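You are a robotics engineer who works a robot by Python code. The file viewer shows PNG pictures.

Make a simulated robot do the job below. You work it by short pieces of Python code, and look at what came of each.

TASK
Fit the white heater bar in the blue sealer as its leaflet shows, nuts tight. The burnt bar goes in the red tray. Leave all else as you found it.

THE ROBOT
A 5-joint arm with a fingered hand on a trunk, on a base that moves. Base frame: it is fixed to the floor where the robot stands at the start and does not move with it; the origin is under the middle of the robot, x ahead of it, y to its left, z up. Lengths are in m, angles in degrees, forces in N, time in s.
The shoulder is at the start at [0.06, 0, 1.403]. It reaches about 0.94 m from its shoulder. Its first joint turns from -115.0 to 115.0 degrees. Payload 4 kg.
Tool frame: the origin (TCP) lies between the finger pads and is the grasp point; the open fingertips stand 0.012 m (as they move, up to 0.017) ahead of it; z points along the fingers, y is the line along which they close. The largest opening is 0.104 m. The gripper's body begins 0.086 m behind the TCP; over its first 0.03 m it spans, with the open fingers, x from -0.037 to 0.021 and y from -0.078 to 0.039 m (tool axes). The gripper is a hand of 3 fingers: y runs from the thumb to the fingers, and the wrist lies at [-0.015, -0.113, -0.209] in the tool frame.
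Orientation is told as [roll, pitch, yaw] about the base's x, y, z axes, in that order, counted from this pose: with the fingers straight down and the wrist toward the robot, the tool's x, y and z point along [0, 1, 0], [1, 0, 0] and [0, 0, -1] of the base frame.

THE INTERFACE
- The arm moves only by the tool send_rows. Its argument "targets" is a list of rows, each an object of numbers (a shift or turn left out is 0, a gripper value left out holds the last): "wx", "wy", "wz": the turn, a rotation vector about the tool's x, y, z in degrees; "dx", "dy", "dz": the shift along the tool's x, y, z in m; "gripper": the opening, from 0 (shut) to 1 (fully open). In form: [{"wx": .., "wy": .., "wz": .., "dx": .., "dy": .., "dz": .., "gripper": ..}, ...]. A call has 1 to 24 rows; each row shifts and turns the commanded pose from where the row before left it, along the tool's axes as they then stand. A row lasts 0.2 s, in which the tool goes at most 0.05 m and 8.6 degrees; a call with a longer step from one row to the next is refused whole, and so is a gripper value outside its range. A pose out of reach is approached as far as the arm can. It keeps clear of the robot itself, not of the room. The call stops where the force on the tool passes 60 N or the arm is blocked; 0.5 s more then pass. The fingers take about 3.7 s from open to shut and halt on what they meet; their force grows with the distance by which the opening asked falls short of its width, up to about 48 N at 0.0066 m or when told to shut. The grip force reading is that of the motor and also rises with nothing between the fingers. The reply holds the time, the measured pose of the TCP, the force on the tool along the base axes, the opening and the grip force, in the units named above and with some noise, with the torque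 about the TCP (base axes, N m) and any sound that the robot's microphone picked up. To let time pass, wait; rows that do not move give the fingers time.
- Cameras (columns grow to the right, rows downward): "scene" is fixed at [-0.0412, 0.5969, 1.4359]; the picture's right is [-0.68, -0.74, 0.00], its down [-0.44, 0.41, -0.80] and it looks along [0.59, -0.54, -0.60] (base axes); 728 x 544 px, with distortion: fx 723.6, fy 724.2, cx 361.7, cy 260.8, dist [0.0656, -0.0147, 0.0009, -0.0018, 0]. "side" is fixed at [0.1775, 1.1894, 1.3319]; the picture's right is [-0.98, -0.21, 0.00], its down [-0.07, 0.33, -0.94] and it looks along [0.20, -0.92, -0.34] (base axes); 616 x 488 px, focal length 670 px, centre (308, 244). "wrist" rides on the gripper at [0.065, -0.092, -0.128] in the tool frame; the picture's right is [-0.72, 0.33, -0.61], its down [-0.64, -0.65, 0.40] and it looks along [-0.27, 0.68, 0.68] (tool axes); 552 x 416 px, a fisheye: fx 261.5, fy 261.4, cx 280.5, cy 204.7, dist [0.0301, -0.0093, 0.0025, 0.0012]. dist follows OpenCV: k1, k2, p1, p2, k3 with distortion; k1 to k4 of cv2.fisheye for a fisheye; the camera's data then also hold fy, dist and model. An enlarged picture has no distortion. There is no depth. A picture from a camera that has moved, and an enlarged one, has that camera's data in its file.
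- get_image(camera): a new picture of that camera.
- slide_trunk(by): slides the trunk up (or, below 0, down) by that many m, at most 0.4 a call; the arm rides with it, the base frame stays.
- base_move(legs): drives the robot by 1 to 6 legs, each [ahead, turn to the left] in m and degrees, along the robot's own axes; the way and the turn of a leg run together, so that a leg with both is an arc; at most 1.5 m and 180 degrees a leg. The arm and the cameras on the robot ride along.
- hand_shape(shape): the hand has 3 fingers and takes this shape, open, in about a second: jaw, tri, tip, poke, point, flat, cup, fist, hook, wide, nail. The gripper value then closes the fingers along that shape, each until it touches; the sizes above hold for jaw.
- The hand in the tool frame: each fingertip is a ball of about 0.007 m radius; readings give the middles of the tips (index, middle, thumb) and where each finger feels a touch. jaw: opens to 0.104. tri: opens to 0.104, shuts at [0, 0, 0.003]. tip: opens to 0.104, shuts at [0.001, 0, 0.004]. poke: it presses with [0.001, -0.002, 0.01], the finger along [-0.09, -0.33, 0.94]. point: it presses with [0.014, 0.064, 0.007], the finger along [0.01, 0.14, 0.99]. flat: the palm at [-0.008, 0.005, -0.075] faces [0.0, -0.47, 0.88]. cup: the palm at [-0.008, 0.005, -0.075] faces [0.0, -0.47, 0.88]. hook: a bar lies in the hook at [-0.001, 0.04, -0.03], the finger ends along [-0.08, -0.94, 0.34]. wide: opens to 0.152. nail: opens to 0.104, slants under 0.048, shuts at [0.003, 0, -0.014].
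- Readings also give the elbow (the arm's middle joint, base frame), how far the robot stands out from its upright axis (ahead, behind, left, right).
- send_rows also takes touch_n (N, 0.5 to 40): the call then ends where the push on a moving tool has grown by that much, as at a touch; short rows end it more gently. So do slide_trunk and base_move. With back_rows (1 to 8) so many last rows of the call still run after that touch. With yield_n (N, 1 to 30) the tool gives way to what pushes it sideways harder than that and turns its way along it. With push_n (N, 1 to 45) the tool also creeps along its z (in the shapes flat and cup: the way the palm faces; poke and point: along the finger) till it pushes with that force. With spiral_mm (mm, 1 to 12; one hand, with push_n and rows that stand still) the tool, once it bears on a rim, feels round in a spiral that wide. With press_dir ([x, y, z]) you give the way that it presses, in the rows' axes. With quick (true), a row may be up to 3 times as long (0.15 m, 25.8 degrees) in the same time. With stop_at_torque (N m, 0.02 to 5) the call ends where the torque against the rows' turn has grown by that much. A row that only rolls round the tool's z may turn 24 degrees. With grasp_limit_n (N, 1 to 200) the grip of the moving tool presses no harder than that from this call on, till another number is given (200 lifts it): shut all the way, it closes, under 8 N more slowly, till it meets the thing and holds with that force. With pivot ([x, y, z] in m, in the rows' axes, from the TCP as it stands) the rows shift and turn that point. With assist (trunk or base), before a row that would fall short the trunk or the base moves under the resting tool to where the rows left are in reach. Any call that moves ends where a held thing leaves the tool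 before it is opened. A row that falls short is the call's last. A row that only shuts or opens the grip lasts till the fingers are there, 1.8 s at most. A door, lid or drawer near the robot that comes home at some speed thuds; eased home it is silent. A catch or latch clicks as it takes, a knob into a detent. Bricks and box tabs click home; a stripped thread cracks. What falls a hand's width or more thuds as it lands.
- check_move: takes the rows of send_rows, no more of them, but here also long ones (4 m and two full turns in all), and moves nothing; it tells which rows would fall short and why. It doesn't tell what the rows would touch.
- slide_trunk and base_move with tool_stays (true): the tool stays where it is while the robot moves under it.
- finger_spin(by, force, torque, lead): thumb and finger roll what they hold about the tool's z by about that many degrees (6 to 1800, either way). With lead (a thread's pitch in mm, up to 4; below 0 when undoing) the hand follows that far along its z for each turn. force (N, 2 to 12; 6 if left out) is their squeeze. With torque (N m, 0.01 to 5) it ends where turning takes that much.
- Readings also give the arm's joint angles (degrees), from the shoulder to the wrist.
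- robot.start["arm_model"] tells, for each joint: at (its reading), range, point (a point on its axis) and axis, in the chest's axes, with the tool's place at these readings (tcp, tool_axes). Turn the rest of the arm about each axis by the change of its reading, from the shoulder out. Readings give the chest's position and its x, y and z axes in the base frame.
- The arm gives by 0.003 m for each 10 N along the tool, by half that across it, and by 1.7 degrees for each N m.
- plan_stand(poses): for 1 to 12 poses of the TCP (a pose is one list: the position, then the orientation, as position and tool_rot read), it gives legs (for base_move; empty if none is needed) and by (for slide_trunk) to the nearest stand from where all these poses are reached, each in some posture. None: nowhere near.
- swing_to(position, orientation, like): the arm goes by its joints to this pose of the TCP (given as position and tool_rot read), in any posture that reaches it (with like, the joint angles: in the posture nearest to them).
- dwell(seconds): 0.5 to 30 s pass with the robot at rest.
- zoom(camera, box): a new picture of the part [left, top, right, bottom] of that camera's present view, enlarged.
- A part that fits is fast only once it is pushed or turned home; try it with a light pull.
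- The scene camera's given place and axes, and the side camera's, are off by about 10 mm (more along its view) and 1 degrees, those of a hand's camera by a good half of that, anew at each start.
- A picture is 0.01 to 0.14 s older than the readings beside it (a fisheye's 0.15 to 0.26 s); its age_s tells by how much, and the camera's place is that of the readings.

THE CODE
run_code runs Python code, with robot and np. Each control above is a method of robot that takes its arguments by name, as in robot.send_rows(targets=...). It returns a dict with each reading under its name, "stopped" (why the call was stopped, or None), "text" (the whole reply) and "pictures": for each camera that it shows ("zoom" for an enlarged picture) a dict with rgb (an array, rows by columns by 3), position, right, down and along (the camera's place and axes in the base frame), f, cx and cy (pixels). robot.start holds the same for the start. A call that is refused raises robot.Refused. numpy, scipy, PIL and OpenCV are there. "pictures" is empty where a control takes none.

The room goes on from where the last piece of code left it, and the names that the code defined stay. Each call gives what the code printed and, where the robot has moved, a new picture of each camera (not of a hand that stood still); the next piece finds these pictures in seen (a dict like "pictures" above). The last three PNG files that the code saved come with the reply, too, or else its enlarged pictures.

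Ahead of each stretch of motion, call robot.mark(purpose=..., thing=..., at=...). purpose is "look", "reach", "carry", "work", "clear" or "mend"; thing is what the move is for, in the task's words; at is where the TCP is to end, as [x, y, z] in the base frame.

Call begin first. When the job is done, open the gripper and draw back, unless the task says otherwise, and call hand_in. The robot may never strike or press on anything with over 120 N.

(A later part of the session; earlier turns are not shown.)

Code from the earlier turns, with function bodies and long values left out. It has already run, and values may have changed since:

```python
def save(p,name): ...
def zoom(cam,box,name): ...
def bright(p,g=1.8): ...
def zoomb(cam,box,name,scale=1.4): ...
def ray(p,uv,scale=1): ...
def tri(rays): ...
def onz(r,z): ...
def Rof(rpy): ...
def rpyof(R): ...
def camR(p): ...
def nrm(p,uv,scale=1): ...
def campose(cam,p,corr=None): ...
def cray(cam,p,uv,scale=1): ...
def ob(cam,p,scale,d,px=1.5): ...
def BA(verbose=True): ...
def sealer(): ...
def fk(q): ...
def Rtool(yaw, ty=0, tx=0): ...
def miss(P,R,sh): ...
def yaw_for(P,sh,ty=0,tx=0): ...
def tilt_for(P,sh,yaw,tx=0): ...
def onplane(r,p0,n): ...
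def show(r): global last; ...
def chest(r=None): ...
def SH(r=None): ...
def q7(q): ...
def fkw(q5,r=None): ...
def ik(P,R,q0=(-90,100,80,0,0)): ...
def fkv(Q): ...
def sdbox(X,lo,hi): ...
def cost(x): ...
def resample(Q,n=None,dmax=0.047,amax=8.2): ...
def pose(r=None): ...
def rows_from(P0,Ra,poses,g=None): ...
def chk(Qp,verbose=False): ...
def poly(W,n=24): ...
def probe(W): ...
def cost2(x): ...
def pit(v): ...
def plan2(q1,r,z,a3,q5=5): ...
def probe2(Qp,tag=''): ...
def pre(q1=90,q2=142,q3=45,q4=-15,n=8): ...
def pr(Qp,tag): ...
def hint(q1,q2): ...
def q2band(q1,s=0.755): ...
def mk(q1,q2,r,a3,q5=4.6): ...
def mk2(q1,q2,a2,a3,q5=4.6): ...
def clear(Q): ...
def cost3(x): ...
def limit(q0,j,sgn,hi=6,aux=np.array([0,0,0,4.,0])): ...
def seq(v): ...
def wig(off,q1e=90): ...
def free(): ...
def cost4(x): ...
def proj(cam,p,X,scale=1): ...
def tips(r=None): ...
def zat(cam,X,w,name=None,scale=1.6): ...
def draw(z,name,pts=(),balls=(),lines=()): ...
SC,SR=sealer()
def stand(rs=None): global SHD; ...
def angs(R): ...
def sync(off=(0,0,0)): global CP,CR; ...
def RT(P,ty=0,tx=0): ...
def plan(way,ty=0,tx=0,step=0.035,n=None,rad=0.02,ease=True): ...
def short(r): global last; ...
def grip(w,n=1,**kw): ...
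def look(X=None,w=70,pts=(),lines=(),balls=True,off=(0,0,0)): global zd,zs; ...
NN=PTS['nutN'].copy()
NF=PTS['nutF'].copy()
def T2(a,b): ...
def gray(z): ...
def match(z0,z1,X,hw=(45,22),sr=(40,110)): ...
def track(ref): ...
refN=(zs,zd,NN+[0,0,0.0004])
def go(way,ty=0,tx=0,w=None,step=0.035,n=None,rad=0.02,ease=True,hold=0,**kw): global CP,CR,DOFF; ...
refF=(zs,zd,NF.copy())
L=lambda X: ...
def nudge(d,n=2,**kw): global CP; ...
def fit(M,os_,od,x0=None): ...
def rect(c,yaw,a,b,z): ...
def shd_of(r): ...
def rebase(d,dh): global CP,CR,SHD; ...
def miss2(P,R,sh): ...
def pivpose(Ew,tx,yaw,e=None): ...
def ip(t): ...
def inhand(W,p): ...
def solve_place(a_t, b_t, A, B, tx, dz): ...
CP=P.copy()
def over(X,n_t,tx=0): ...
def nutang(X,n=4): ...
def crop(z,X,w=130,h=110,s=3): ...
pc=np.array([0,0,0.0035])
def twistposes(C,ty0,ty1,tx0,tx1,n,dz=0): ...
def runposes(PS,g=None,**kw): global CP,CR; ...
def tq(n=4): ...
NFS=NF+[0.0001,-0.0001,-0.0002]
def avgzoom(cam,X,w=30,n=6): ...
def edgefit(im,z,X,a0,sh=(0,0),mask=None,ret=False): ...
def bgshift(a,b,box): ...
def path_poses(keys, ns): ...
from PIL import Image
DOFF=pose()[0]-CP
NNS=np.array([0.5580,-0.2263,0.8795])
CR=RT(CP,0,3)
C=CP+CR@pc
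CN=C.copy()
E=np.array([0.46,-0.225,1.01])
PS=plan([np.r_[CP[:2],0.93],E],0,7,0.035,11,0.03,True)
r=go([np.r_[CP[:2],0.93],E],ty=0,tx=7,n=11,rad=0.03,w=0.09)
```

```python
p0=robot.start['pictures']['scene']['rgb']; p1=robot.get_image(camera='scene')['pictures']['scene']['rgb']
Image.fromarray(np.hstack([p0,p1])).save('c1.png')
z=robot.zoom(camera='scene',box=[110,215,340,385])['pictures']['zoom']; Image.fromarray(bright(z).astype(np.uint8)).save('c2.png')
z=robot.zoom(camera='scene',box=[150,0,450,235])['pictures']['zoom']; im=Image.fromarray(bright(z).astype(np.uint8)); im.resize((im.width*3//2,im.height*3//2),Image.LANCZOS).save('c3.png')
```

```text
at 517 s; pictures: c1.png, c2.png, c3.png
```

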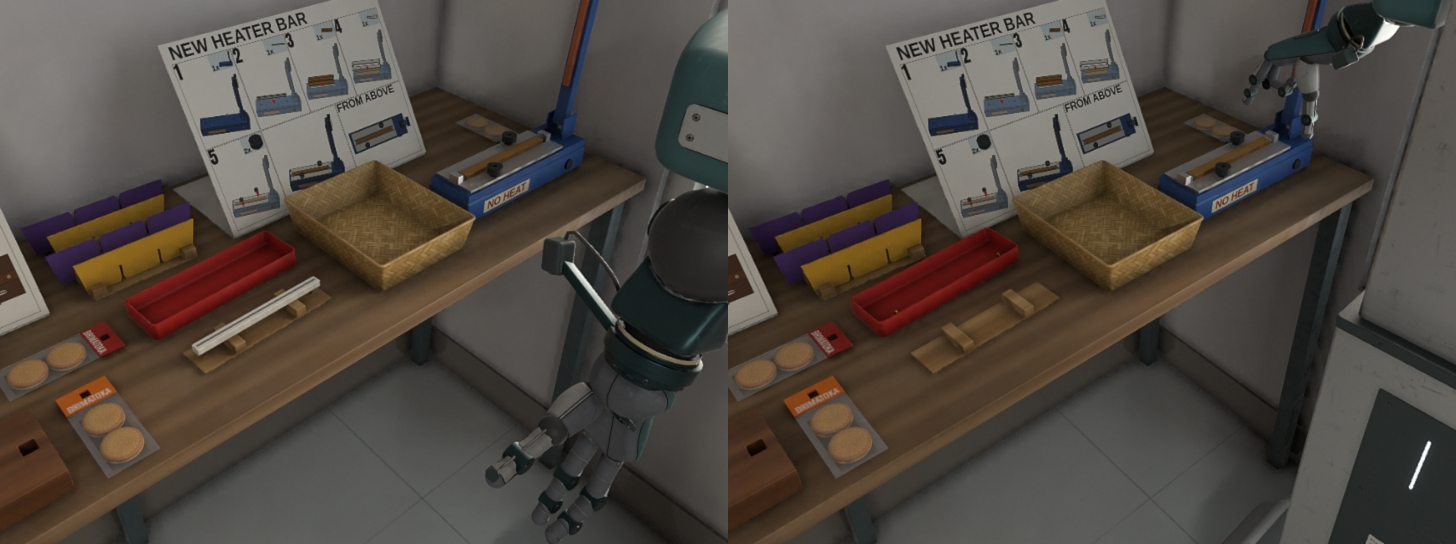

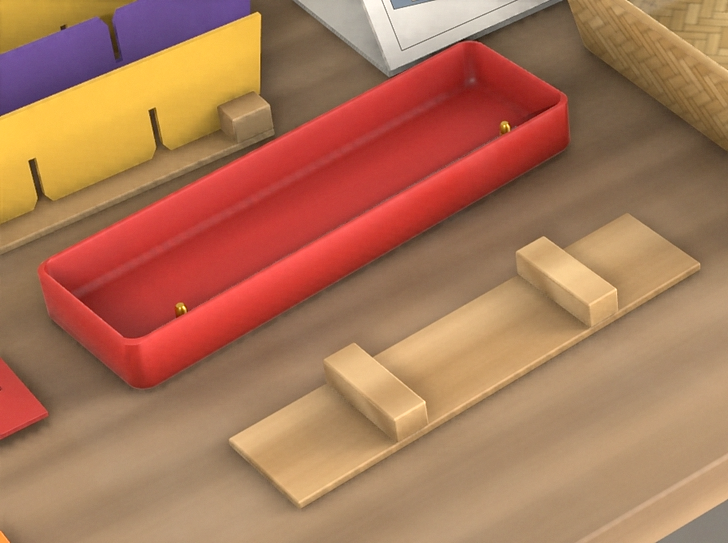

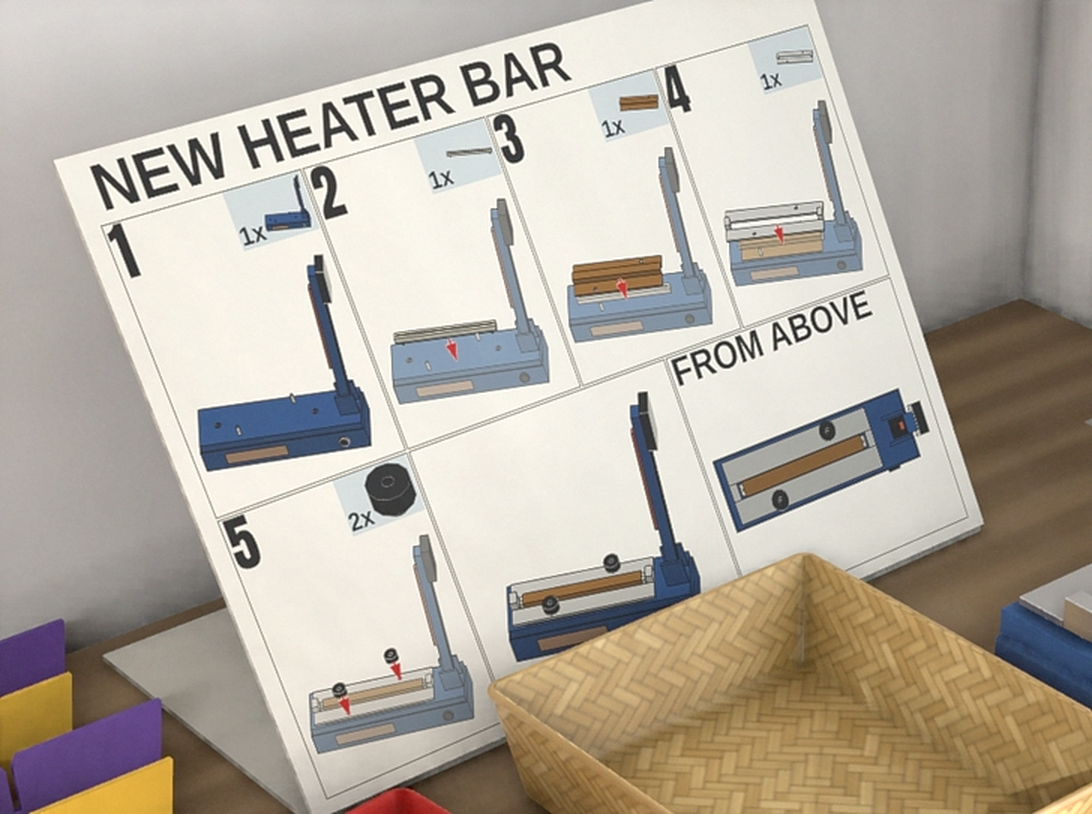

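Request:
hand_in()

```text
Handed in.
```

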